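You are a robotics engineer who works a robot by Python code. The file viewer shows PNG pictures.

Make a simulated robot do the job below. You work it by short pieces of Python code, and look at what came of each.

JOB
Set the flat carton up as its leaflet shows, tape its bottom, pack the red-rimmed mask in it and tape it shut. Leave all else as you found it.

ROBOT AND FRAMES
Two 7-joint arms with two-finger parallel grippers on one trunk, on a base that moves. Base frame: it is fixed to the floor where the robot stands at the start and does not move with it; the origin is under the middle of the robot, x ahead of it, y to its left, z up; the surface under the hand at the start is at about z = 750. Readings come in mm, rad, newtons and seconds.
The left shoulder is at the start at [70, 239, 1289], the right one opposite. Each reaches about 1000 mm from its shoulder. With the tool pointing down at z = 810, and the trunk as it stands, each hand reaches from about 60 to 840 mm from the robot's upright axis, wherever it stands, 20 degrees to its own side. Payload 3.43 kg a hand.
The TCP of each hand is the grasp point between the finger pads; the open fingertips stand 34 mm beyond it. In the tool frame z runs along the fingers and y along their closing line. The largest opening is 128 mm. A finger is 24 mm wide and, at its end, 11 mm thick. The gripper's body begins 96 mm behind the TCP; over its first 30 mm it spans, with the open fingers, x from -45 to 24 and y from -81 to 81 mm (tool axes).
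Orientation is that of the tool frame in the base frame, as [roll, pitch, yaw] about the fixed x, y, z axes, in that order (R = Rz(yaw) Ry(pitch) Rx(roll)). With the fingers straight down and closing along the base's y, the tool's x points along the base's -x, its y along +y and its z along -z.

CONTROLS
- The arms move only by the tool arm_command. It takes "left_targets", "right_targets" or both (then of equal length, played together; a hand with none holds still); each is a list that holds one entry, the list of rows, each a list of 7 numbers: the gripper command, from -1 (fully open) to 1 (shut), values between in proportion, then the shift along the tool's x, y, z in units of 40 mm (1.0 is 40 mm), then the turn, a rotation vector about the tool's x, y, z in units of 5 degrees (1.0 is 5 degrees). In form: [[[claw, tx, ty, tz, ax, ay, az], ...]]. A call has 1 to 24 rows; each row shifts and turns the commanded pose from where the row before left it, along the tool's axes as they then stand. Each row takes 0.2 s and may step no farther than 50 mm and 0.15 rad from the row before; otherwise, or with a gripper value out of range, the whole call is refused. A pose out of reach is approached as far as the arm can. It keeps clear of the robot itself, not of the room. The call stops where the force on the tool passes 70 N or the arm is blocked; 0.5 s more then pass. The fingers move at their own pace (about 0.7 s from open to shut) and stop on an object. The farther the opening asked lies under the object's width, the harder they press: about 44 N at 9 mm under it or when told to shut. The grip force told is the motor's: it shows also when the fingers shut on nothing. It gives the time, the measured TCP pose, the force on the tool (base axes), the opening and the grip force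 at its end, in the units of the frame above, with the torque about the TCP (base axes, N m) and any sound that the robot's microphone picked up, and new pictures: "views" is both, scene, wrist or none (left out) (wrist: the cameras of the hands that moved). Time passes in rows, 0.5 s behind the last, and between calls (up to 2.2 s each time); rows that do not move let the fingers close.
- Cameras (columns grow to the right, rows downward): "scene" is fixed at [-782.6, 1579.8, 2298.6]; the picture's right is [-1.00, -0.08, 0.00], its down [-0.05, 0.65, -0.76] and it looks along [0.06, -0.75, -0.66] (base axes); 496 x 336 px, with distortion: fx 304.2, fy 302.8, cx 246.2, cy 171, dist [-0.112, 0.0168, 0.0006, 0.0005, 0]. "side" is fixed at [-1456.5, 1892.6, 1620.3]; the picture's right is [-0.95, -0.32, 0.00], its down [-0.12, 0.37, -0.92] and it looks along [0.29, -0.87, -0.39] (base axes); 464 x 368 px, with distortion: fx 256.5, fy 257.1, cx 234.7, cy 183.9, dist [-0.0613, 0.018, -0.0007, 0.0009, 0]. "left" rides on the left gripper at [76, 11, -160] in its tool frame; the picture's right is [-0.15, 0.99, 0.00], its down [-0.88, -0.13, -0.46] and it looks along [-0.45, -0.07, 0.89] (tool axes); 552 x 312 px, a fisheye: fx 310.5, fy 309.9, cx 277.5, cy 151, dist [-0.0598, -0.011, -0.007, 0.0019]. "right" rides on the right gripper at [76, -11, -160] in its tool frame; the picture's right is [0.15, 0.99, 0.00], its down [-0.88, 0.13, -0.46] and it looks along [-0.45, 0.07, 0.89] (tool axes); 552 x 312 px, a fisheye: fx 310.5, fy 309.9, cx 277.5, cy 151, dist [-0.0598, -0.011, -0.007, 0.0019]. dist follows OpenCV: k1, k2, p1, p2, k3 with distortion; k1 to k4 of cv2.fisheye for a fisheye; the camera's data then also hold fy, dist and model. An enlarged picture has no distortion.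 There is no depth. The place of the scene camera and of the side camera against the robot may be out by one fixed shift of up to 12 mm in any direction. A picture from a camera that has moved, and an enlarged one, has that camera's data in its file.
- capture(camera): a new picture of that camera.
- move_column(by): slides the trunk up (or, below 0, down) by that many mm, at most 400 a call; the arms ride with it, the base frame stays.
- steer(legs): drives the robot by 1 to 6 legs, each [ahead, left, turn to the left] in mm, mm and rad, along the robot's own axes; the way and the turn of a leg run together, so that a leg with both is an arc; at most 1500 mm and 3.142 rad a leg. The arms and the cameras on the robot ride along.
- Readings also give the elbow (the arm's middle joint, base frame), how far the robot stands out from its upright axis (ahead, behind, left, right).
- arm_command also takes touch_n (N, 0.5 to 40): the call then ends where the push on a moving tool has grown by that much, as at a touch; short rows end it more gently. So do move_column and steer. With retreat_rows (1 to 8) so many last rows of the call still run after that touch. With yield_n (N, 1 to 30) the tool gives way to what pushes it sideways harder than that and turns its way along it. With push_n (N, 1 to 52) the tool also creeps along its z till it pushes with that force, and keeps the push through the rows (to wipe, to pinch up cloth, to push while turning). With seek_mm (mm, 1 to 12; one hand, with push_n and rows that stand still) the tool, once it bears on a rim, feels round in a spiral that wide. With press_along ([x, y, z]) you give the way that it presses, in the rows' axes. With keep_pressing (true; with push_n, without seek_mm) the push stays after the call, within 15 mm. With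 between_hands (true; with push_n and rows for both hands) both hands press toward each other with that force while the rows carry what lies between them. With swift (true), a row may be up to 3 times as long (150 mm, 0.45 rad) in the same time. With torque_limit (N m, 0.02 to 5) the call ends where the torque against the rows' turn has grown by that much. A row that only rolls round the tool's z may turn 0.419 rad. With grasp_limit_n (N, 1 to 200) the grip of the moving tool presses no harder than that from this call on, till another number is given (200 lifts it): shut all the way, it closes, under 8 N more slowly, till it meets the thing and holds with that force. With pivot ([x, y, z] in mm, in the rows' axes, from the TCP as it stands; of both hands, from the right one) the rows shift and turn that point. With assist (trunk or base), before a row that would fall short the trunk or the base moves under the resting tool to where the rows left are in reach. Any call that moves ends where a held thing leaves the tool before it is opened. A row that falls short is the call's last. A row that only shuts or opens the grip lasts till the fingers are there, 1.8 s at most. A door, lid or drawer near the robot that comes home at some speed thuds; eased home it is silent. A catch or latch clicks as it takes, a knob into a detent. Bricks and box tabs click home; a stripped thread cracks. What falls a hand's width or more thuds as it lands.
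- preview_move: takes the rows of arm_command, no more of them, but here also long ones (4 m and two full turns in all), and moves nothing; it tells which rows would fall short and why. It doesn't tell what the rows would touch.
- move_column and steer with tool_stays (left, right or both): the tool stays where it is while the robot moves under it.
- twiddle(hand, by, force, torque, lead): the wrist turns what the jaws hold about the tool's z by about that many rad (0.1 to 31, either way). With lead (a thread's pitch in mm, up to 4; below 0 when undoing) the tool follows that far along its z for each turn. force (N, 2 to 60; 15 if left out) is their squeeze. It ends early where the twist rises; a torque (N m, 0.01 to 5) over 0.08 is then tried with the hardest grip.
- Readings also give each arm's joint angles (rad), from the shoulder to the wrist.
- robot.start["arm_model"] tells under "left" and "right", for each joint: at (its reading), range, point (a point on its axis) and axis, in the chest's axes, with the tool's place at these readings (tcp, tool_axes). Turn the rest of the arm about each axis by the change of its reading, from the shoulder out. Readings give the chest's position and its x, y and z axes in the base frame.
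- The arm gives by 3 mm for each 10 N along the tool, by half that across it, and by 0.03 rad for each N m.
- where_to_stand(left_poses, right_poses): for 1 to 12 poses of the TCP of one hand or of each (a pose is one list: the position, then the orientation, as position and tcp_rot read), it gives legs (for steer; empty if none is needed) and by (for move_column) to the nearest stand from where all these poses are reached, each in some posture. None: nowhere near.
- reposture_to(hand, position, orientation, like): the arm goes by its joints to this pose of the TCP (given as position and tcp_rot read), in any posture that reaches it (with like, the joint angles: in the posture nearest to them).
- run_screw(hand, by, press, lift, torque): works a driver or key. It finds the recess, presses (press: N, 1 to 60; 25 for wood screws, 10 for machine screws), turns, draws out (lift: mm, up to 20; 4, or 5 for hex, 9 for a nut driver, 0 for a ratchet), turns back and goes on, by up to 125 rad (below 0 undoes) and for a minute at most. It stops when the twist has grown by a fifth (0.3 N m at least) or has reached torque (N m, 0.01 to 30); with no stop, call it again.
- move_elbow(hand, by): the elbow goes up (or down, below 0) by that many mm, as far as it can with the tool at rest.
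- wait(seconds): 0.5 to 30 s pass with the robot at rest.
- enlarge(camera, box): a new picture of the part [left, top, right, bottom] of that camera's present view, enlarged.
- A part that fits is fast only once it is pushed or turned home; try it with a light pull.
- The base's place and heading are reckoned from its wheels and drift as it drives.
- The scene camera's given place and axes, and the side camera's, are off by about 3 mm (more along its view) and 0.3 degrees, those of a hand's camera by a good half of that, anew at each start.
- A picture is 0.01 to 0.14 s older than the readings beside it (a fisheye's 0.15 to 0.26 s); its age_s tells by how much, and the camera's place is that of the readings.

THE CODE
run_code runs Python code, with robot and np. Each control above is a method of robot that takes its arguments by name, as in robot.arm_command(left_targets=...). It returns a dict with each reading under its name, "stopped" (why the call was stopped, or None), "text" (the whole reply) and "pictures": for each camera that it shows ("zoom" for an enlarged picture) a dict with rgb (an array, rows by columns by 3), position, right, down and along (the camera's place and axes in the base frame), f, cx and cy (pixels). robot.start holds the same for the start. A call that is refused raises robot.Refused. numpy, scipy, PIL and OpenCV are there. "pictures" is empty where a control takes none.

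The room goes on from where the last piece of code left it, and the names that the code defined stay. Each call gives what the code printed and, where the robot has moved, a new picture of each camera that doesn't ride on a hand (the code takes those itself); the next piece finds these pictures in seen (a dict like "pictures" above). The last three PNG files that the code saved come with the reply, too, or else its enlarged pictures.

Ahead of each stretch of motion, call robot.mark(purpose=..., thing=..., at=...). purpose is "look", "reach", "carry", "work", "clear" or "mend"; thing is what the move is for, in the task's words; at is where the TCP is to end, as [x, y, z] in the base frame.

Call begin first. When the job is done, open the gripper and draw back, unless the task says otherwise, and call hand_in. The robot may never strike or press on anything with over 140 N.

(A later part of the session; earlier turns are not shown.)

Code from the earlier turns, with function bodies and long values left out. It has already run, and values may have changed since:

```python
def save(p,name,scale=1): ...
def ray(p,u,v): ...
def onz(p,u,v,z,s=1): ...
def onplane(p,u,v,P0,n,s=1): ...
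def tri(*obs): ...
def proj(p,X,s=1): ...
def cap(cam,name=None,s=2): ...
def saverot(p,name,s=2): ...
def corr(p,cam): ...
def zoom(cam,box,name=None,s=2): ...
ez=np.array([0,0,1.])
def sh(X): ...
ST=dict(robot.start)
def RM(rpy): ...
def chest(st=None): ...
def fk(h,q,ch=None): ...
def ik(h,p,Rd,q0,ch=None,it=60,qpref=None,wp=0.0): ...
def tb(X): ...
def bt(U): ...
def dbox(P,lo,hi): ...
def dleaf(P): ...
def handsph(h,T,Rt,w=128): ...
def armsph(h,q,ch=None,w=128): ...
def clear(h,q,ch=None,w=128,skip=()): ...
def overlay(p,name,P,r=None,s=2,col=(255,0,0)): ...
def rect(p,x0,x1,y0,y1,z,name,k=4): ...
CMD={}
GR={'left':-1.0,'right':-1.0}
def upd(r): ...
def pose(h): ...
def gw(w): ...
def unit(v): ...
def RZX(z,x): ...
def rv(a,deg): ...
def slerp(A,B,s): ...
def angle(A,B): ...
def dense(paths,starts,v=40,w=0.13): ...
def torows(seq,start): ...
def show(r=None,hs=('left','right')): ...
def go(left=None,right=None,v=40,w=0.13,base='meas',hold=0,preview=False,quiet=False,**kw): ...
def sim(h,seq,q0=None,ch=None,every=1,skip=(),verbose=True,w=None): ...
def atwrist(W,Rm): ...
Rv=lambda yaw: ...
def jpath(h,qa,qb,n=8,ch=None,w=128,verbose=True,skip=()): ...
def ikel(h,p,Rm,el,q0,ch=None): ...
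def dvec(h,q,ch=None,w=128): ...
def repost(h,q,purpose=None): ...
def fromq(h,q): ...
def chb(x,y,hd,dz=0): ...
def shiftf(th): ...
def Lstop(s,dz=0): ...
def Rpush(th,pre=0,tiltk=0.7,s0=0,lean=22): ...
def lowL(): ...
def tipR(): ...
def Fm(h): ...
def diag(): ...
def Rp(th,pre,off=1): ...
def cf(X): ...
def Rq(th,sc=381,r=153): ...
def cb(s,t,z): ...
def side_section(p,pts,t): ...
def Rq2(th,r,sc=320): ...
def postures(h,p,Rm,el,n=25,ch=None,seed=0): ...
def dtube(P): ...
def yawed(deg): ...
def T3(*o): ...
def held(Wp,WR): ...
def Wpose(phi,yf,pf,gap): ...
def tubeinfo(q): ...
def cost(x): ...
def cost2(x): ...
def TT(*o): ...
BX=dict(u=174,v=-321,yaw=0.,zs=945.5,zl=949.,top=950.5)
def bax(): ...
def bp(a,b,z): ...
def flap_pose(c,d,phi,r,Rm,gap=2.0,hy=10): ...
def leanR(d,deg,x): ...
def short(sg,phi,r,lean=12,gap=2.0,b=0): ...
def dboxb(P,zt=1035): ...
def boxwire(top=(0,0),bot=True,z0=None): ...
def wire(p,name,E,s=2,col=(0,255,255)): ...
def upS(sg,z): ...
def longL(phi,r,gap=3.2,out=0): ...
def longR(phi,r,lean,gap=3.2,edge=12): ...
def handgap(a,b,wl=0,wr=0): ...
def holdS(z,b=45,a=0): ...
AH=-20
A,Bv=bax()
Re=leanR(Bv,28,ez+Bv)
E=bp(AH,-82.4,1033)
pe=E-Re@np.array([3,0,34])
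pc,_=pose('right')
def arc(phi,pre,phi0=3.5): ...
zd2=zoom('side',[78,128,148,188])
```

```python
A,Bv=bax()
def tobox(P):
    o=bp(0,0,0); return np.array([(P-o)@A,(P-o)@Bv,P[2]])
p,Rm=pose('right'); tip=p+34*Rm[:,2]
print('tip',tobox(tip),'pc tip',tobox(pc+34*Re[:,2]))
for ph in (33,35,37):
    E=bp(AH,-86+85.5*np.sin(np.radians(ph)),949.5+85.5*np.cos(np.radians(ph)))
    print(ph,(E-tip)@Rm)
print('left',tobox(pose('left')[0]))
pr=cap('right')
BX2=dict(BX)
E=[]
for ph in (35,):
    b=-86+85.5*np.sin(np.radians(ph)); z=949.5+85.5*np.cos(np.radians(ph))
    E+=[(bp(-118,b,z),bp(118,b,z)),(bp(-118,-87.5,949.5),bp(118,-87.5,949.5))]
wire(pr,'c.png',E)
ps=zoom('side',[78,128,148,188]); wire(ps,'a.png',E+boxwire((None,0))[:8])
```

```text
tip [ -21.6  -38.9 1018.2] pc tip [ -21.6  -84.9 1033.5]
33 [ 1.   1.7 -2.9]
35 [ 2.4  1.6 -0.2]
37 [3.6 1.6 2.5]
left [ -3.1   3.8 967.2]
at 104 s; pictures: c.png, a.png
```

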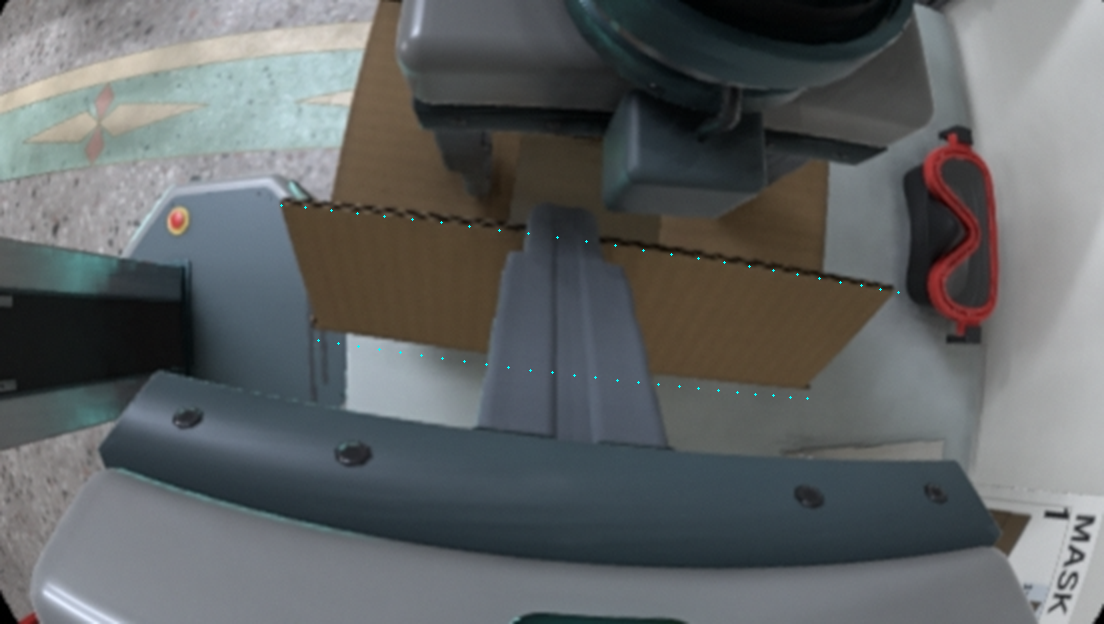

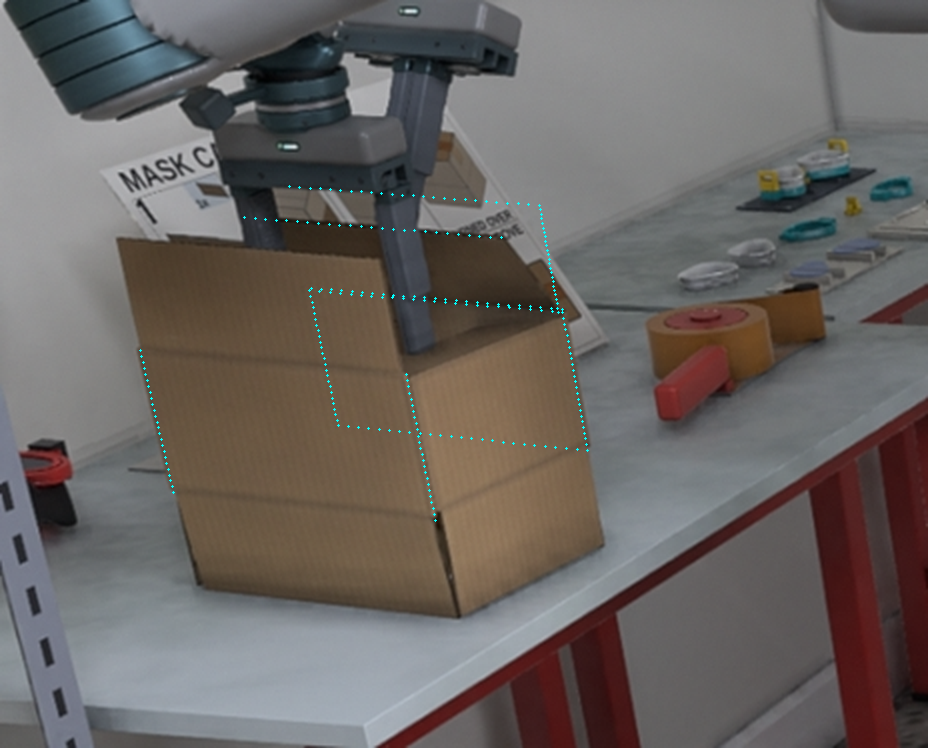

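```python
BX['zl']=949.5; AH=-21
def edgeR(phi,lean,pre=2,x0=2):
    A,Bv=bax(); Rm=leanR(Bv,lean,ez+Bv); p=np.radians(phi)
    E=bp(AH,-86+85.5*np.sin(p),949.5+85.5*np.cos(p))
    return (E-Rm@np.array([x0,0,34-pre]),Rm)
P1=[edgeR(41,35,2),edgeR(46,41,1.2),longR(50,70,44,0,-12),longR(53,62,45,0,-12),longR(56,54,45,0,-12)]
for w_ in P1: print(tobox(w_[0]),round(handgap(pose('left'),w_,100,0)))
print(round(handgap(pose('left'),pose('right'),100,0)))
Q=sim('right',[(a,b,1) for a,b in P1+[longR(90,50,45,1,-12)]])
```

```text
[ -21.   -49.9 1039.1] 16
[ -21.   -47.5 1032.3] 20
[ -21.   -47.4 1027.3] 21
[ -21.   -52.  1019.3] 23
[ -21.   -56.8 1012.2] 27
15
0 [ 432.4   11.8 1039.1] err 0 0.00 elb [ 420.9 -460.2 1209.5] [1.08, 0.52, -1.38, 1.98, -1.98, 1.07, -0.02] [('table', (257, 36)), ('leaf', (307, 78)), ('post', (340, 53))]
1 [ 432.2   14.2 1032.3] err 0 0.00 elb [ 407.2 -476.5 1192.7] [1.02, 0.55, -1.36, 1.98, -1.99, 0.95, -0.07] [('table', (252, 36)), ('leaf', (299, 78)), ('post', (336, 53))]
2 [ 432.2   14.4 1027.3] err 0 0.00 elb [ 399.4 -484.7 1184.1] [0.98, 0.57, -1.35, 1.97, -1.99, 0.89, -0.11] [('table', (247, 36)), ('leaf', (294, 78)), ('post', (335, 53))]
3 [ 432.5    9.7 1019.3] err 0 0.00 elb [ 393.9 -491.8 1179.4] [0.96, 0.58, -1.35, 1.97, -1.98, 0.86, -0.14] [('table', (240, 36)), ('leaf', (289, 78)), ('post', (339, 53))]
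4 [ 432.7    5.  1012.2] err 0 0.00 elb [ 390.8 -496.1 1177.2] [0.95, 0.59, -1.35, 1.96, -1.98, 0.85, -0.15] [('table', (233, 36)), ('leaf', (286, 78)), ('post', (344, 53))]
5 [432.4  10.2 983. ] err 0 0.00 elb [ 384.5 -489.6 1163. ] [0.92, 0.57, -1.37, 1.91, -2.01, 0.81, -0.19] [('table', (203, 36)), ('leaf', (271, 78)), ('post', (338, 53))]
at 104 s; pictures: none, as the robot has not moved
```

```python
robot.mark(purpose='work',thing='right long flap of the carton',at=P1[-1][0].tolist())
r=go(right=P1,v=10,w=0.07,base='cmd',touch_n=12)
print(tobox(pose('right')[0]))
E=[]
for ph in (56,):
    b=-86+85.5*np.sin(np.radians(ph)); z=949.5+85.5*np.cos(np.radians(ph))
    E+=[(bp(-118,b,z),bp(118,b,z)),(bp(-118,-87.5,949.5),bp(118,-87.5,949.5))]
pr=cap('right'); wire(pr,'c.png',E)
ps=zoom('side',[78,128,148,188]); wire(ps,'a.png',E+boxwire((None,0))[:4])
zoom('scene',[62,135,132,205],'b.png');
```

```text
t 106.3 stopped: None {"right joints allow a turn about the tool's z of": [3.84, -4.189], 'stops so far': '1, the hardest at 75 N'}
  right [ 433.7    6.1 1014.7] z [-0.03, 0.71, -0.7] x [-0.04, 0.7, 0.71] F [-0.2, 0.5, 5.6] T [-0.08, 0.02, 0.05] w 0.0 33.8 elb [389.8, -497.6, 1175.7] q [0.95, 0.6, -1.35, 1.98, -2.0, 0.85, -0.14]
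[ -19.9  -55.7 1014.7]
at 106 s; pictures: scene, side, c.png, a.png, b.png
```

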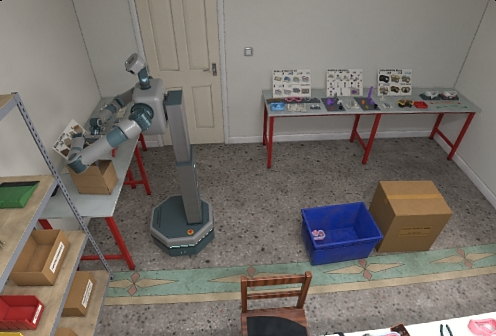

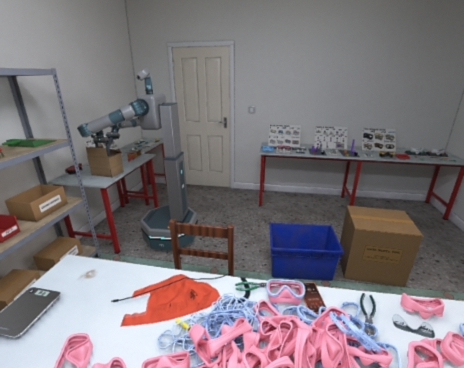

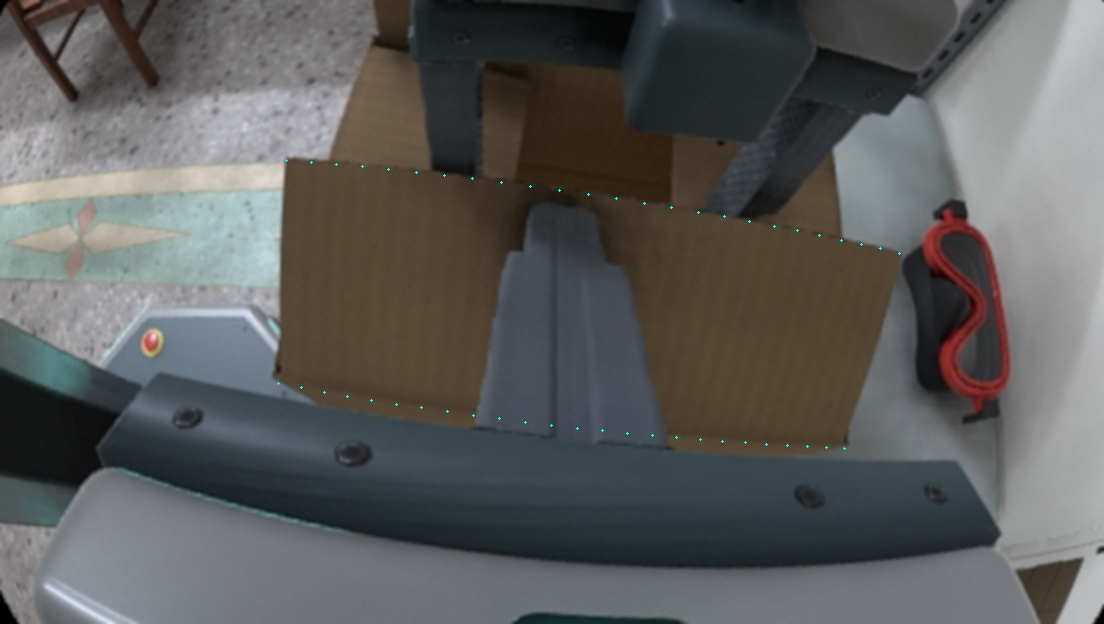

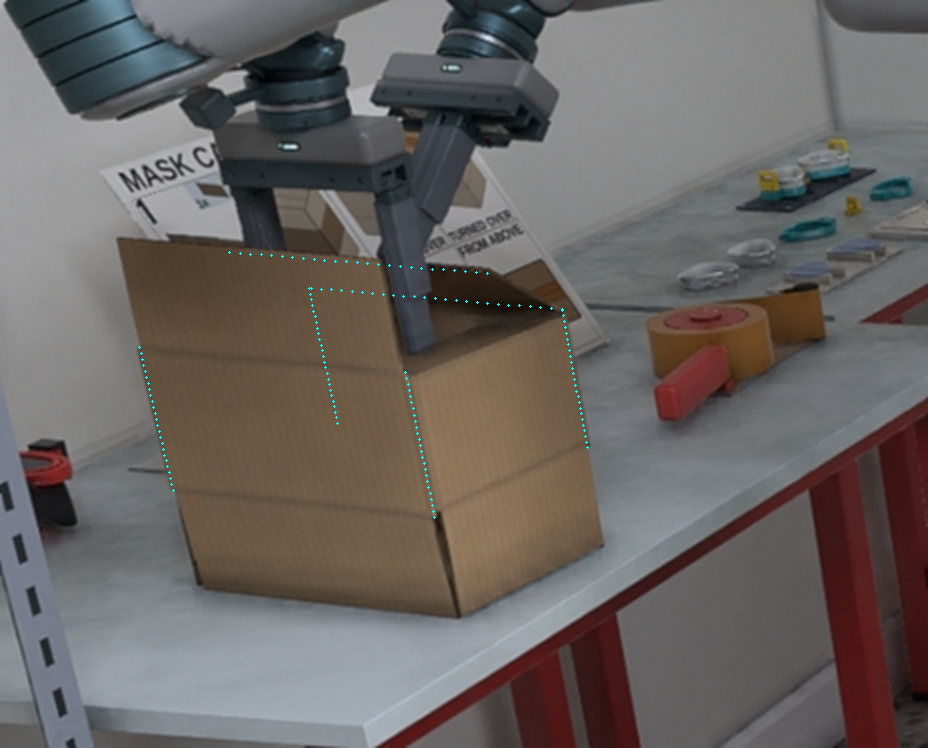

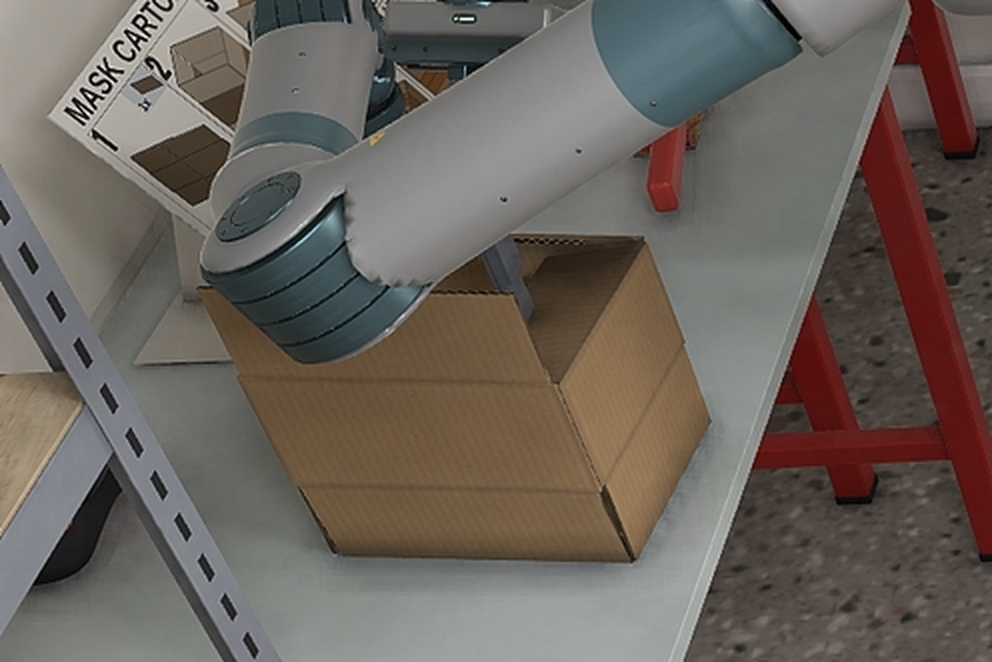

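```python
def LL(phi,r,gap=1.5,out=0,a=-70):
    global AH
    k=AH; AH=a; w_=longL(phi,r,gap,out); AH=k; return w_
pl,Rl=pose('left'); gl=GR['left']
c0=LL(0,74,10,10)
PL=[(bp(-3,10,1005),Rl,gl),(bp(-20,25,1060),slerp(Rl,c0[1],.2),0),(bp(-45,65,1092),slerp(Rl,c0[1],.6),0.8),(bp(-62,108,1088),c0[1],1),(c0[0],c0[1],1)]
PF=[LL(12,74,1.5,9),LL(28,75,1.5,6),LL(44,77,1.5,3),LL(58,82,1.5,0),LL(70,89,1.5,0),LL(80,95,1.5),LL(88,97,1.5)]
for w_ in PL+PF: print(tobox(w_[0]),tobox(w_[0]+34*w_[1][:,2]),round(handgap(w_,longR(90,54,45,1,-12),0,0)))
print(ST['left_elbow'] if 'left_elbow' in ST else [k for k in ST])
Q=sim('left',PL+[(a,b,1) for a,b in PF])
```

```text
[  -3.   10. 1005.] [ -2.8   9.1 971. ] 17
[ -20.   25. 1060.] [ -18.    23.2 1026.1] 63
[ -45.   65. 1092.] [ -39.5   61.3 1058.6] 114
[ -62.  108. 1088.] [ -53.2  102.3 1055.7] 145
[ -71.1  113.9 1055.8] [ -62.3  108.2 1023.5] 134
[ -71.1   89.4 1054.8] [ -62.3   84.3 1022.4] 113
[ -71.1   67.7 1049.9] [ -62.3   64.3 1017.2] 94
[ -71.1   47.4 1040.2] [ -62.3   45.7 1007.4] 74
[ -71.1   29.3 1029.1] [-62.3  29.3 996.3] 55
[ -71.1   14.9 1016.3] [-62.3  14.9 983.4] 39
[ -71.1    4.7 1002.4] [-62.3   4.7 969.5] 27
[-71.1   1.1 989.3] [-62.3   1.1 956.5] 24
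[275.1, 360.0, 1245.1]
0 [ 447.4   72.6 1005. ] err 0 0.00 elb [ 274.1  368.9 1264.6] [1.24, 0.5, -1.53, 1.84, 1.27, -1.5, -0.3] [('post', (71, 11)), ('post2', (71, 11)), ('board', (99, 11))]
1 [ 429.6   86.7 1060. ] err 0 0.00 elb [ 259.1  398.4 1292.3] [1.3, 0.59, -1.49, 1.99, 1.3, -1.53, -0.26] [('post', (76, 12)), ('post2', (76, 12)), ('board', (126, 12))]
2 [ 402.7  125.4 1092. ] err 0 0.00 elb [ 209.2  449.8 1308.1] [1.31, 0.76, -1.44, 2.17, 1.27, -1.48, -0.28] [('post', (103, 14)), ('post2', (103, 14)), ('board', (160, 83))]
3 [ 383.6  167.5 1088. ] err 0 0.00 elb [ 143.7  492.1 1307. ] [1.26, 0.93, -1.42, 2.27, 1.19, -1.35, -0.37] [('post', (112, 83)), ('post2', (112, 83)), ('board', (130, 83))]
4 [ 374.2  172.9 1055.8] err 0 0.00 elb [ 130.8  495.2 1292.2] [1.2, 0.95, -1.45, 2.27, 1.11, -1.3, -0.37] [('post', (114, 83)), ('post2', (114, 83)), ('board', (120, 83))]
5 [ 375.4  148.5 1054.8] err 0 0.00 elb [ 155.2  480.3 1284.9] [1.2, 0.88, -1.46, 2.29, 1.08, -1.35, -0.3] [('post', (134, 83)), ('post2', (134, 83)), ('board', (139, 83))]
6 [ 376.5  126.8 1049.9] err 0 0.00 elb [ 184.1  459.6 1277. ] [1.21, 0.8, -1.49, 2.29, 1.03, -1.44, -0.23] [('post', (136, 14)), ('post2', (136, 14)), ('board', (162, 83))]
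7 [ 377.5  106.5 1040.2] err 0 0.00 elb [ 210.   436.5 1267.4] [1.2, 0.72, -1.52, 2.28, 0.99, -1.51, -0.17] [('post', (128, 12)), ('post2', (128, 12)), ('board', (151, 12))]
8 [ 378.4   88.4 1029.1] err 0 0.00 elb [ 232.4  412.6 1257.9] [1.2, 0.64, -1.55, 2.26, 0.95, -1.57, -0.12] [('post', (116, 11)), ('post2', (116, 11)), ('board', (135, 10))]
9 [ 379.1   74.1 1016.3] err 0 0.00 elb [ 239.9  400.  1247.1] [1.18, 0.6, -1.57, 2.24, 0.92, -1.57, -0.1] [('post', (112, 10)), ('post2', (112, 10)), ('board', (126, 10))]
10 [ 379.6   63.9 1002.4] err 0 0.00 elb [ 243.7  390.5 1236.9] [1.16, 0.57, -1.58, 2.22, 0.89, -1.57, -0.09] [('post', (110, 10)), ('post2', (110, 10)), ('board', (120, 10))]
11 [379.8  60.3 989.3] err 0 0.00 elb [ 243.1  386.6 1228.9] [1.14, 0.56, -1.6, 2.2, 0.86, -1.56, -0.09] [('post', (111, 10)), ('post2', (111, 10)), ('board', (119, 10))]
at 106 s; pictures: none, as the robot has not moved
```

```python
robot.mark(purpose='reach',thing='left long flap of the carton',at=c0[0].tolist())
PR=[longR(57,54,45,0,-12),longR(66,54,45,0,-12),longR(75,54,45,0,-12),longR(81,54,45,0,-12),longR(84,54,45,0,-12)]
r=go(left=PL,right=PR,v=[22,30,30,25,18],base='right')
robot.mark(purpose='work',thing='right long flap of the carton',at=longR(90,54,45,0,-12)[0].tolist())
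w_=longR(90,54,45,-5,-12)
r=go(right=[longR(88,54,45,0,-12),w_],v=3,base='cmd',touch_n=9)
p,Rm=pose('right'); print('edge',tobox(p+Rm@[-12,0,34]))
pr=cap('left'); wire(pr,'c.png',boxwire((None,0),bot=False)[4:])
ps=zoom('side',[78,128,148,188]); wire(ps,'a.png',boxwire((None,0)))
zoom('scene',[62,135,132,205],'b.png');
```

```text
t 108.9 stopped: None {"left joints allow a turn about the tool's z of": [2.793, -3.84], "right joints allow a turn about the tool's z of": [3.84, -4.014], 'stops so far': '1, the hardest at 75 N'}
  left [ 374.9  174.1 1054.9] z [0.27, -0.16, -0.95] x [-0.05, 0.98, -0.18] F [-0.5, -0.3, -0.2] T [-0.02, 0.0, -0.01] w 0.1 34.3 elb [128.7, 496.1, 1289.0] q [1.18, 0.96, -1.43, 2.29, 1.1, -1.31, -0.37]
  right [432.6  15.7 988.7] z [-0.04, 0.71, -0.71] x [-0.04, 0.71, 0.71] F [-1.9, -0.4, 4.7] T [0.09, 0.02, -0.01] w 0.0 34.2 elb [384.6, -487.4, 1171.7] q [0.92, 0.57, -1.37, 1.93, -2.02, 0.81, -0.17]
t 110.1 stopped: None {"right joints allow a turn about the tool's z of": [3.84, -4.014], 'stops so far': '1, the hardest at 75 N'}
  right [432.5  16.5 980.5] z [-0.04, 0.71, -0.7] x [-0.04, 0.7, 0.71] F [-0.5, -0.5, 9.1] T [0.1, 0.01, -0.01] w 0.0 33.9 elb [384.6, -486.9, 1163.5] q [0.91, 0.57, -1.38, 1.92, -2.02, 0.8, -0.18]
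edge [-20.6 -29.6 948. ]
at 110 s; pictures: scene, side, c.png, a.png, b.png
```

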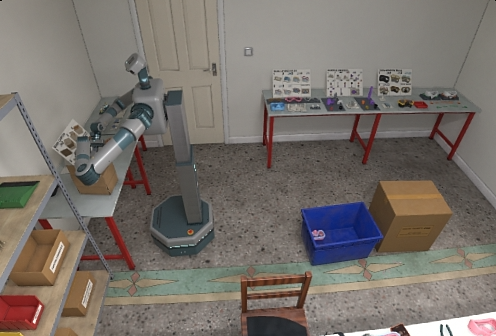

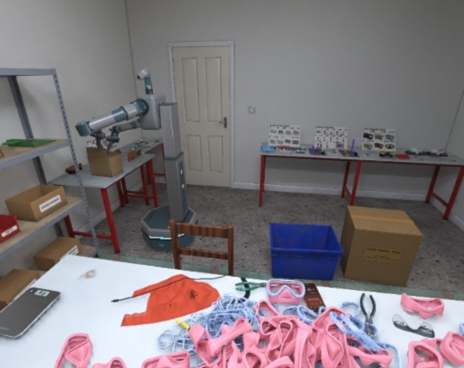

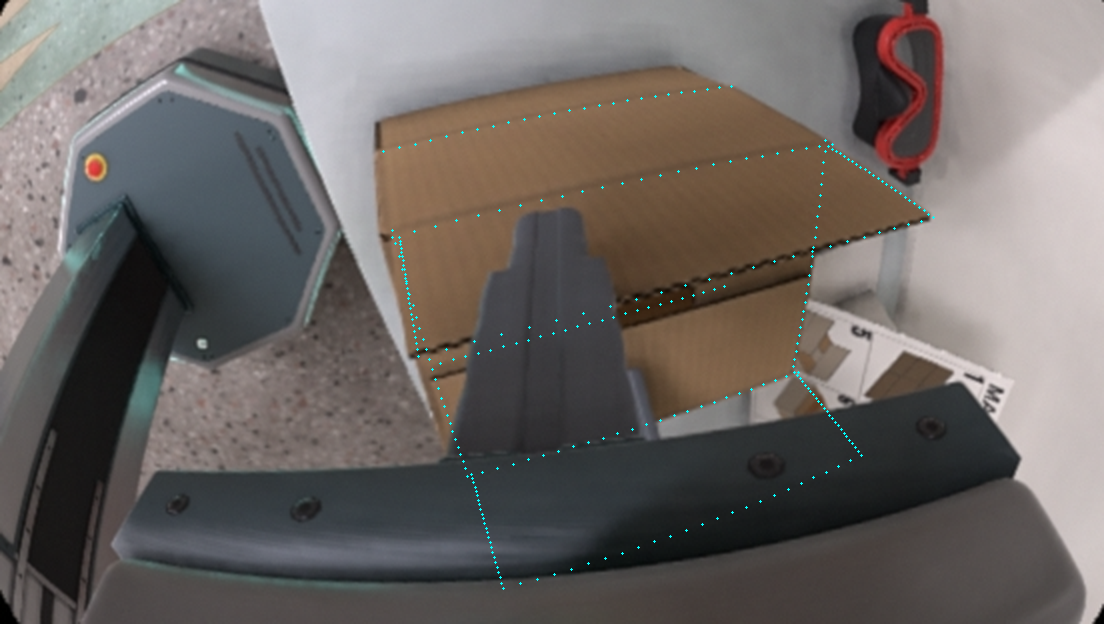

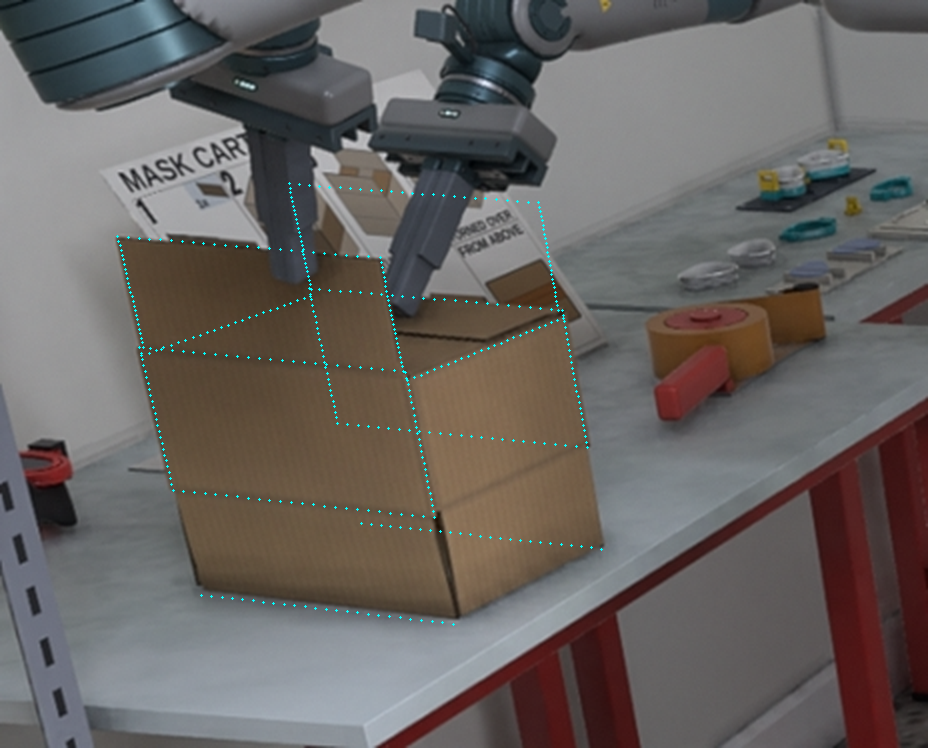

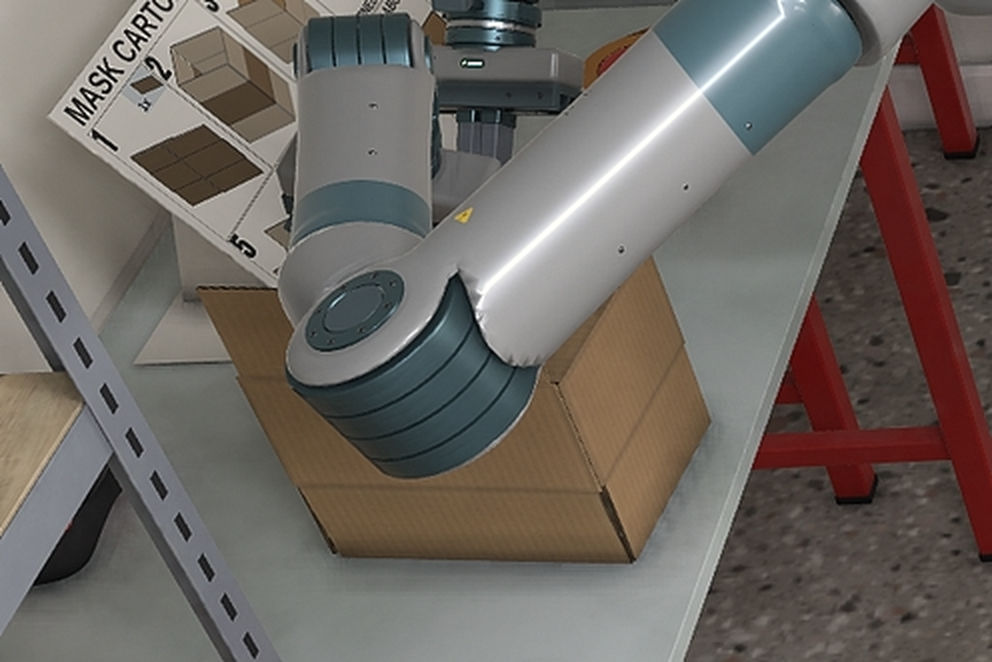

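```python
PF=[LL(0,74,1.5,10),LL(12,74,1.5,9),LL(28,75,1.5,6),LL(44,77,1.5,3),LL(58,82,1.5,0),LL(70,89,1.5,0),LL(80,95,1.5),LL(85,97,1.5)]
robot.mark(purpose='work',thing='left long flap of the carton',at=LL(90,97,0)[0].tolist())
r=go(left=PF,v=12,touch_n=12)
p,Rm=pose('left'); print('tip',tobox(p+Rm@[0,0,34]))
pr=cap('right'); wire(pr,'c.png',boxwire((None,88),bot=False)[4:])
ps=zoom('side',[78,128,148,188]); wire(ps,'a.png',boxwire((None,88)))
cap('left','b.png');
```

```text
t 116.2 stopped: None {"left joints allow a turn about the tool's z of": [3.491, -3.491], 'stops so far': '1, the hardest at 75 N'}
  left [380.4  61.  996.9] z [0.25, 0.02, -0.97] x [-0.06, 1.0, 0.0] F [-0.2, 3.0, 2.6] T [0.05, 0.01, -0.01] w 0.1 33.9 elb [245.9, 385.1, 1231.7] q [1.14, 0.56, -1.58, 2.22, 0.88, -1.58, -0.08]
tip [-61.8   1.9 964. ]
at 116 s; pictures: scene, side, c.png, a.png, b.png
```

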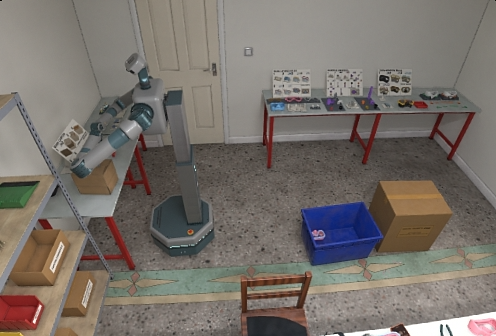

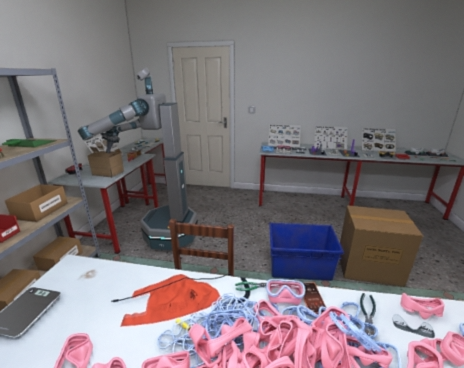

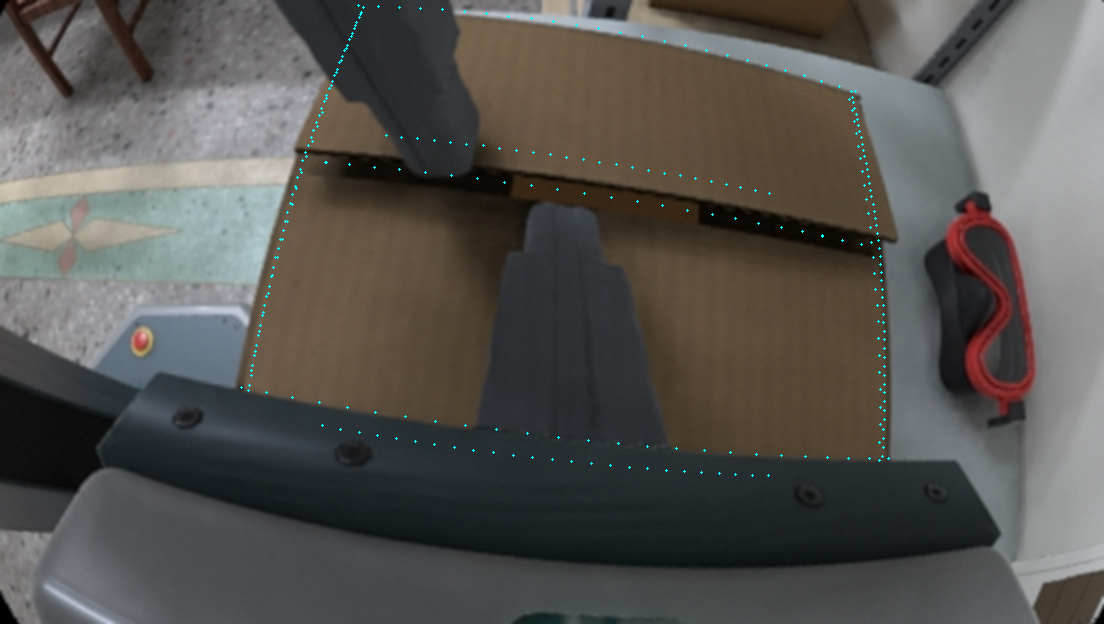

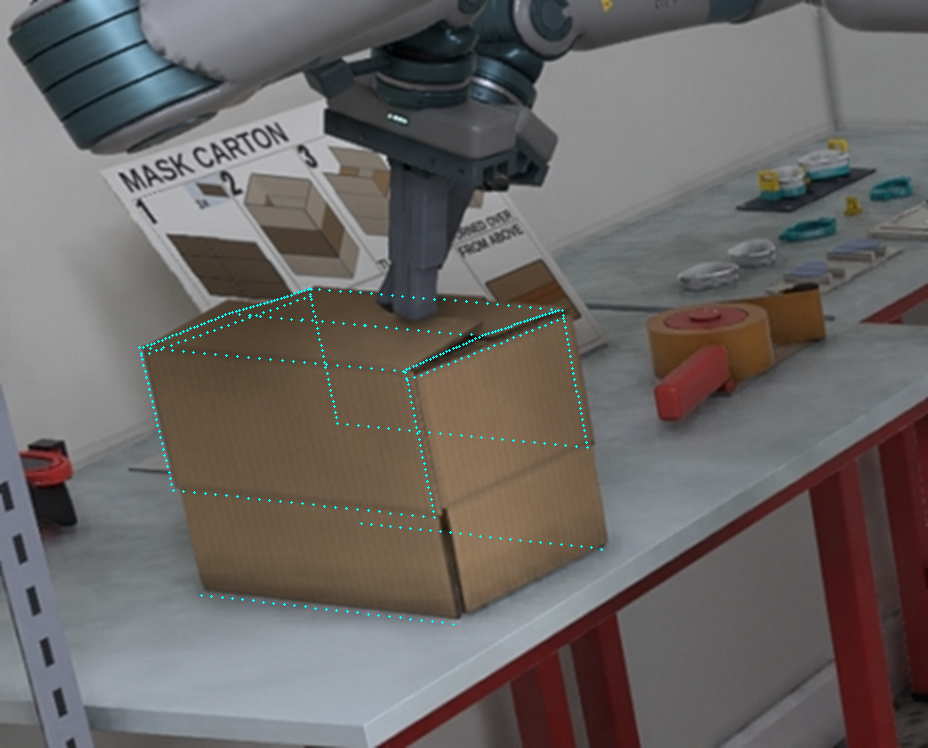

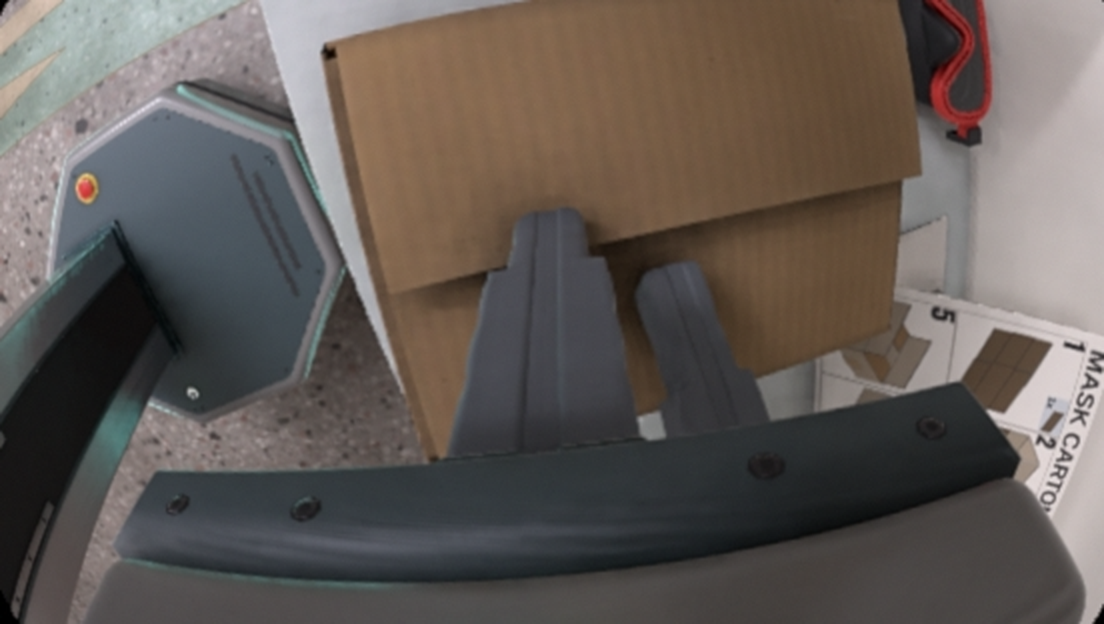

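```python
pL=cap('left'); pR=cap('right'); pS=zoom('side',[78,128,148,188])
from PIL import Image
def crop(p,box,name,k=5):
    im=Image.fromarray(p['rgb']).crop(box); im=im.resize((im.width*k,im.height*k),Image.LANCZOS); im.save(name)
crop(pR,(130,40,290,130),'a.png',7); crop(pL,(180,80,340,170),'b.png',7)
```

```text
at 116 s; pictures: a.png, b.png
```

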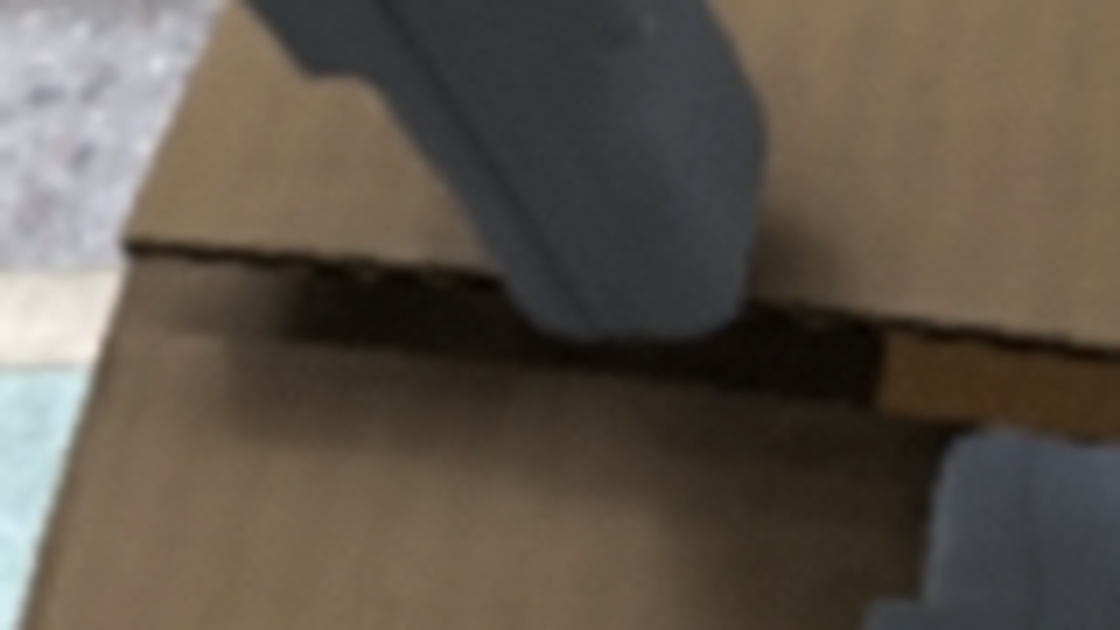

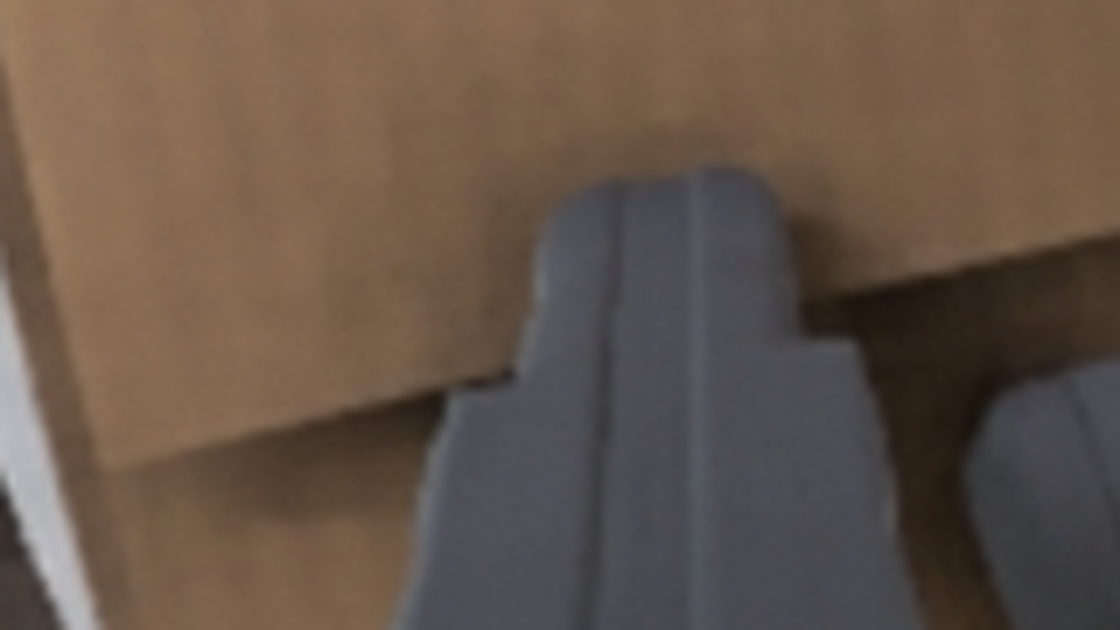

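```python
X,e=tri((pR,896,239,2),(pL,920,176,2)); print('L far',tobox(X),e)
X,e=tri((pR,130*7+126,40*7+243,7),(pL,180*7+103,80*7+470,7)); print('L near',tobox(X),e)
for z in (945,948,951):
    print(z,'R edge',tobox(onz(pR,130*7+170,40*7+335,z,7)),tobox(onz(pR,130*7+880,40*7+408,z,7)),tobox(onz(pR,884,256,z,2)))
for nm,(u,v) in dict(farL=(860,95)).items():
    print(tobox(onz(pR,u,v,950,2)))
print('hinge L near',tobox(onz(pL,338,44,950,2)))
p,Rm=pose('left')
for x in (-12,-8,0,8,12):
    P=p+Rm@[x,0,34]; print(x,tobox(P),proj(pR,P[None],7)[0]-[130*7,40*7],proj(pL,P[None],7)[0]-[180*7,80*7])
```

```text
L far [114.1  -2.1 964.5] [2.2135310350349946, 2.2135310350349475]
L near [-118.1   -1.7  962.8] [2.4105502484774486, 2.4105502484775267]
945 R edge [-114.8   -2.3  945. ] [-35.5  -1.6 945. ] [124.1   0.8 945. ]
948 R edge [-113.6   -3.9  948. ] [-35.4  -3.1 948. ] [121.8  -0.8 948. ]
951 R edge [-112.3   -5.4  951. ] [-35.4  -4.7 951. ] [119.6  -2.4 951. ]
[121.3  84.7 950. ]
hinge L near [-119.3   81.8  950. ]
-12 [-61.7 -10.1 964. ] [607.4 361.3] [707.4 400.2]
-8 [-61.7  -6.1 964. ] [614.9 325.7] [701.5 363.2]
0 [-61.8   1.9 964. ] [630.  256.6] [689.4 287.7]
8 [-61.8   9.9 964. ] [644.9 190.2] [676.9 210.2]
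12 [-61.9  13.9 964. ] [652.3 158. ] [670.6 170.7]
at 116 s; pictures: none, as the robot has not moved
```

```python
p,Rm=pose('left'); Rc=CMD['left'][1]
def seamL(b,ztip,a=-62): return (bp(a,b,ztip)-34*Rc[:,2],Rc)
robot.mark(purpose='work',thing='long flaps of the carton, held at the seam',at=seamL(-3,948)[0].tolist())
r=go(left=[seamL(-3.5,959),seamL(-3,953),seamL(-2.5,947)],v=3,base='cmd',touch_n=16)
p,Rm=pose('left'); print('tip',tobox(p+Rm@[0,0,34])); show(r,['right'])
pL=cap('left','a.png'); pR=cap('right','b.png'); pS=zoom('side',[78,128,148,188],'c.png')
```

```text
t 118.0 stopped: None {"left joints allow a turn about the tool's z of": [3.491, -3.665], 'stops so far': '1, the hardest at 75 N'}
  left [380.4  56.5 983.2] z [0.25, 0.02, -0.97] x [-0.06, 1.0, 0.0] F [0.0, 1.5, 5.9] T [0.11, -0.02, 0.02] w 0.1 34.1 elb [246.4, 382.6, 1223.4] q [1.12, 0.55, -1.6, 2.2, 0.85, -1.57, -0.08]
tip [-62.   -2.6 950.3]
t 118.0 stopped: None {"left joints allow a turn about the tool's z of": [3.491, -3.665], 'stops so far': '1, the hardest at 75 N'}
  right [433.4  15.4 981.4] z [-0.03, 0.71, -0.71] x [-0.04, 0.7, 0.71] F [-0.1, -2.1, 9.0] T [0.12, 0.0, 0.02] w 0.0 34.2 elb [384.2, -485.2, 1164.3] q [0.91, 0.57, -1.38, 1.92, -2.03, 0.8, -0.18]
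at 118 s; pictures: scene, side, a.png, b.png, c.png
```

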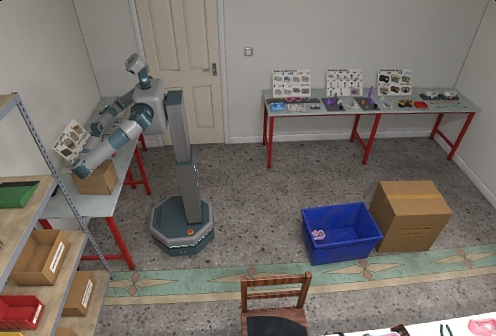

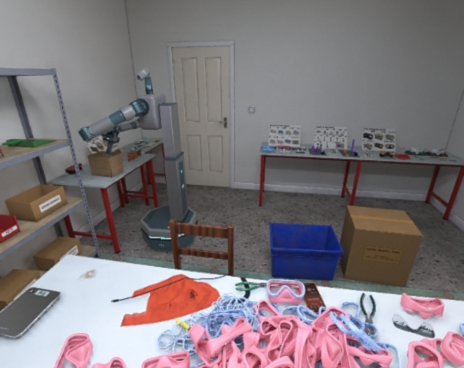

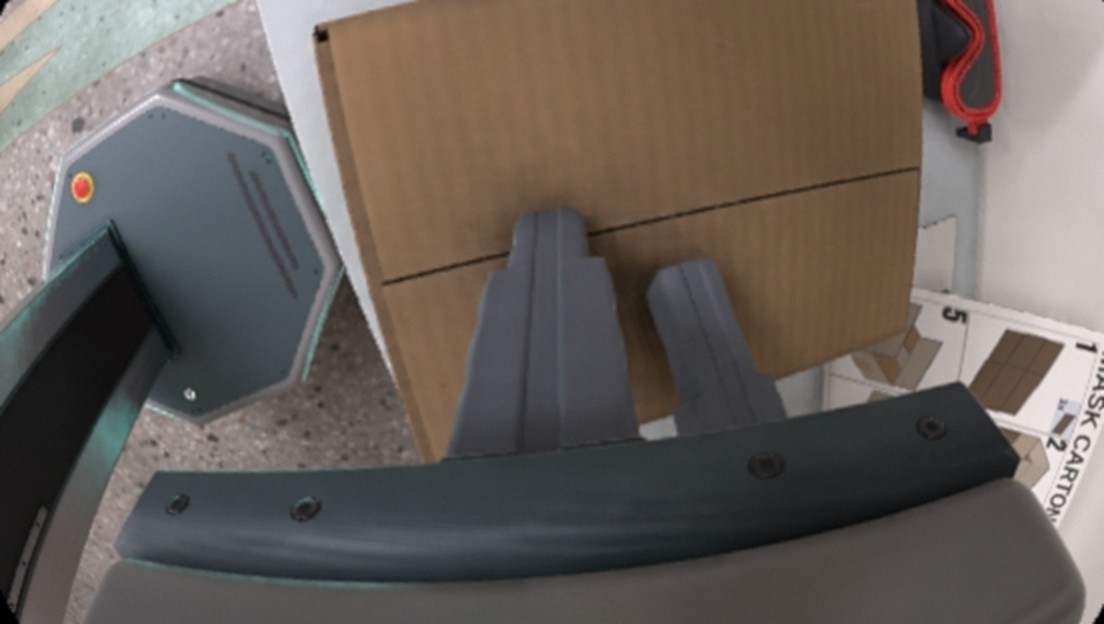

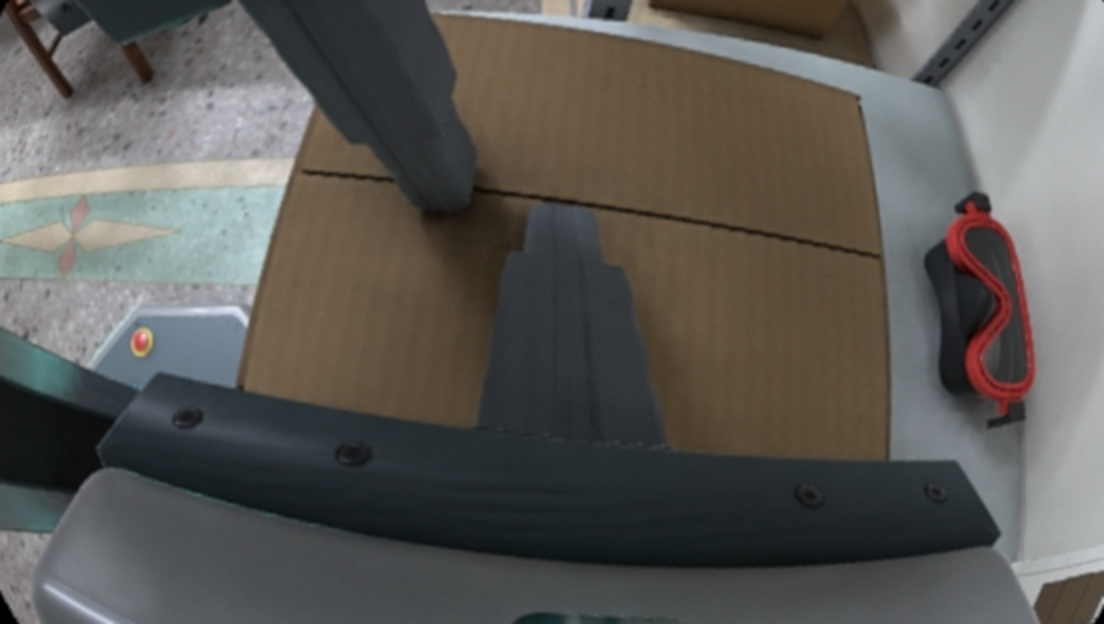

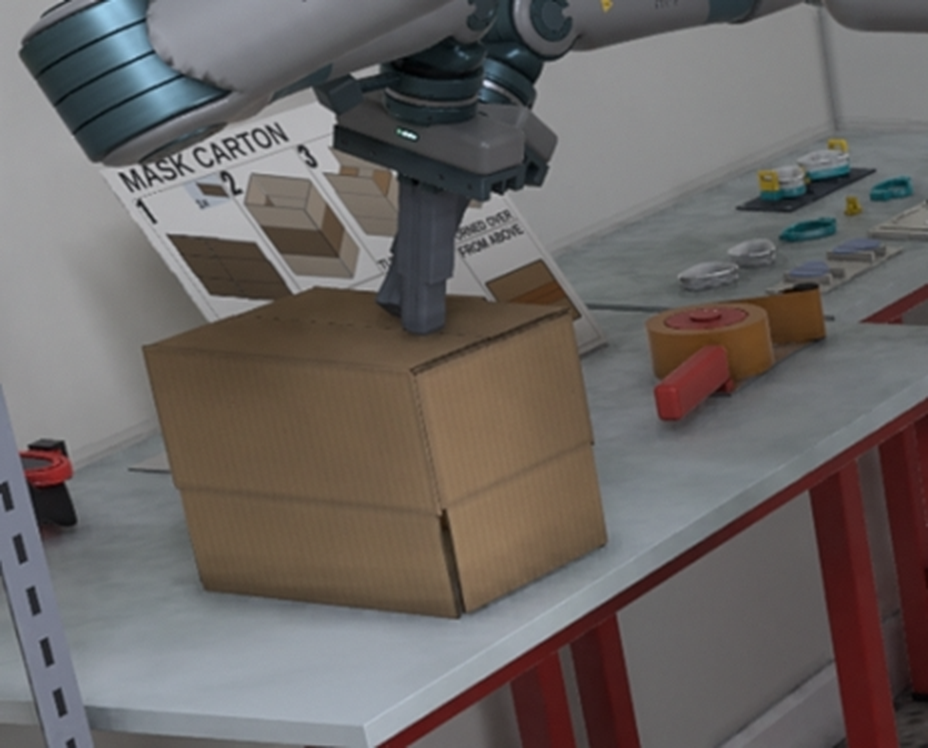

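```python
for nm,o in dict(seamfar=((pR,880,256,2),(pL,919,169,2)),seamnear=((pR,303,171,2),(pL,383,284,2))).items():
    X,e=tri(*o); print(nm,tobox(X),e)
print(tobox(onz(pR,860,96,951,2)),tobox(onz(pL,321,35,951,2)),tobox(onz(pR,242,388,951,2)))
for nm,(u,v) in dict(farleft=(143,346),nearleft=(411,371),nearright=(566,308),farright=(316,286)).items(): print(nm,tobox(onz(pS,u,v,951,2)))
zoom('side',[120,145,152,170],'a.png'); zoom('scene',[80,110,125,165],'b.png')
print(ST.keys())
print({k:ST[k] for k in ST if 'chest' in k or 'base' in k or 'stand' in k})
```

```text
seamfar [114.1  -4.3 952.4] [1.8091161346070548, 1.8091161346069788]
seamnear [-117.6   -3.5  950.4] [2.2956217642791454, 2.295621764279095]
[120.5  83.6 951. ] [-121.1   79.9  951. ] [-117.9  -86.6  951. ]
farleft [114.2  87.6 951. ]
nearleft [-125.8   88.2  951. ]
nearright [-122.8  -86.7  951. ]
farright [113.5 -88.5 951. ]
dict_keys(['stopped', 'text', 'clock', 'left_position', 'left_tcp_rot', 'left_contact_force', 'left_torque', 'left_gripper_width', 'left_finger_force', 'left_joint angles', 'left_elbow', 'right_position', 'right_tcp_rot', 'right_contact_force', 'right_torque', 'right_gripper_width', 'right_finger_force', 'right_joint angles', 'right_elbow', 'trunk travel left (down, up)', 'robot x, y, heading', 'stands out', 'chest position', 'chest axes', 'pictures', 'arm_model', "left joints allow a turn about the tool's z of", "right joints allow a turn about the tool's z of", 'stopped in row 6 (left hand)', 'left_mean force', 'right_mean force', 'stops so far', 'stopped in row 7 (left hand)', 'stopped in row 6 (right hand)'])
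{'stands out': [580.0, 299.0, 500.0, 517.0], 'chest position': [-68.9, -127.9, 1387.6], 'chest axes': [[0.9785, 0.2061, -0.0028], [-0.2061, 0.9785, 0.0002], [0.0027, 0.0004, 1.0]]}
at 118 s; pictures: a.png, b.png
```

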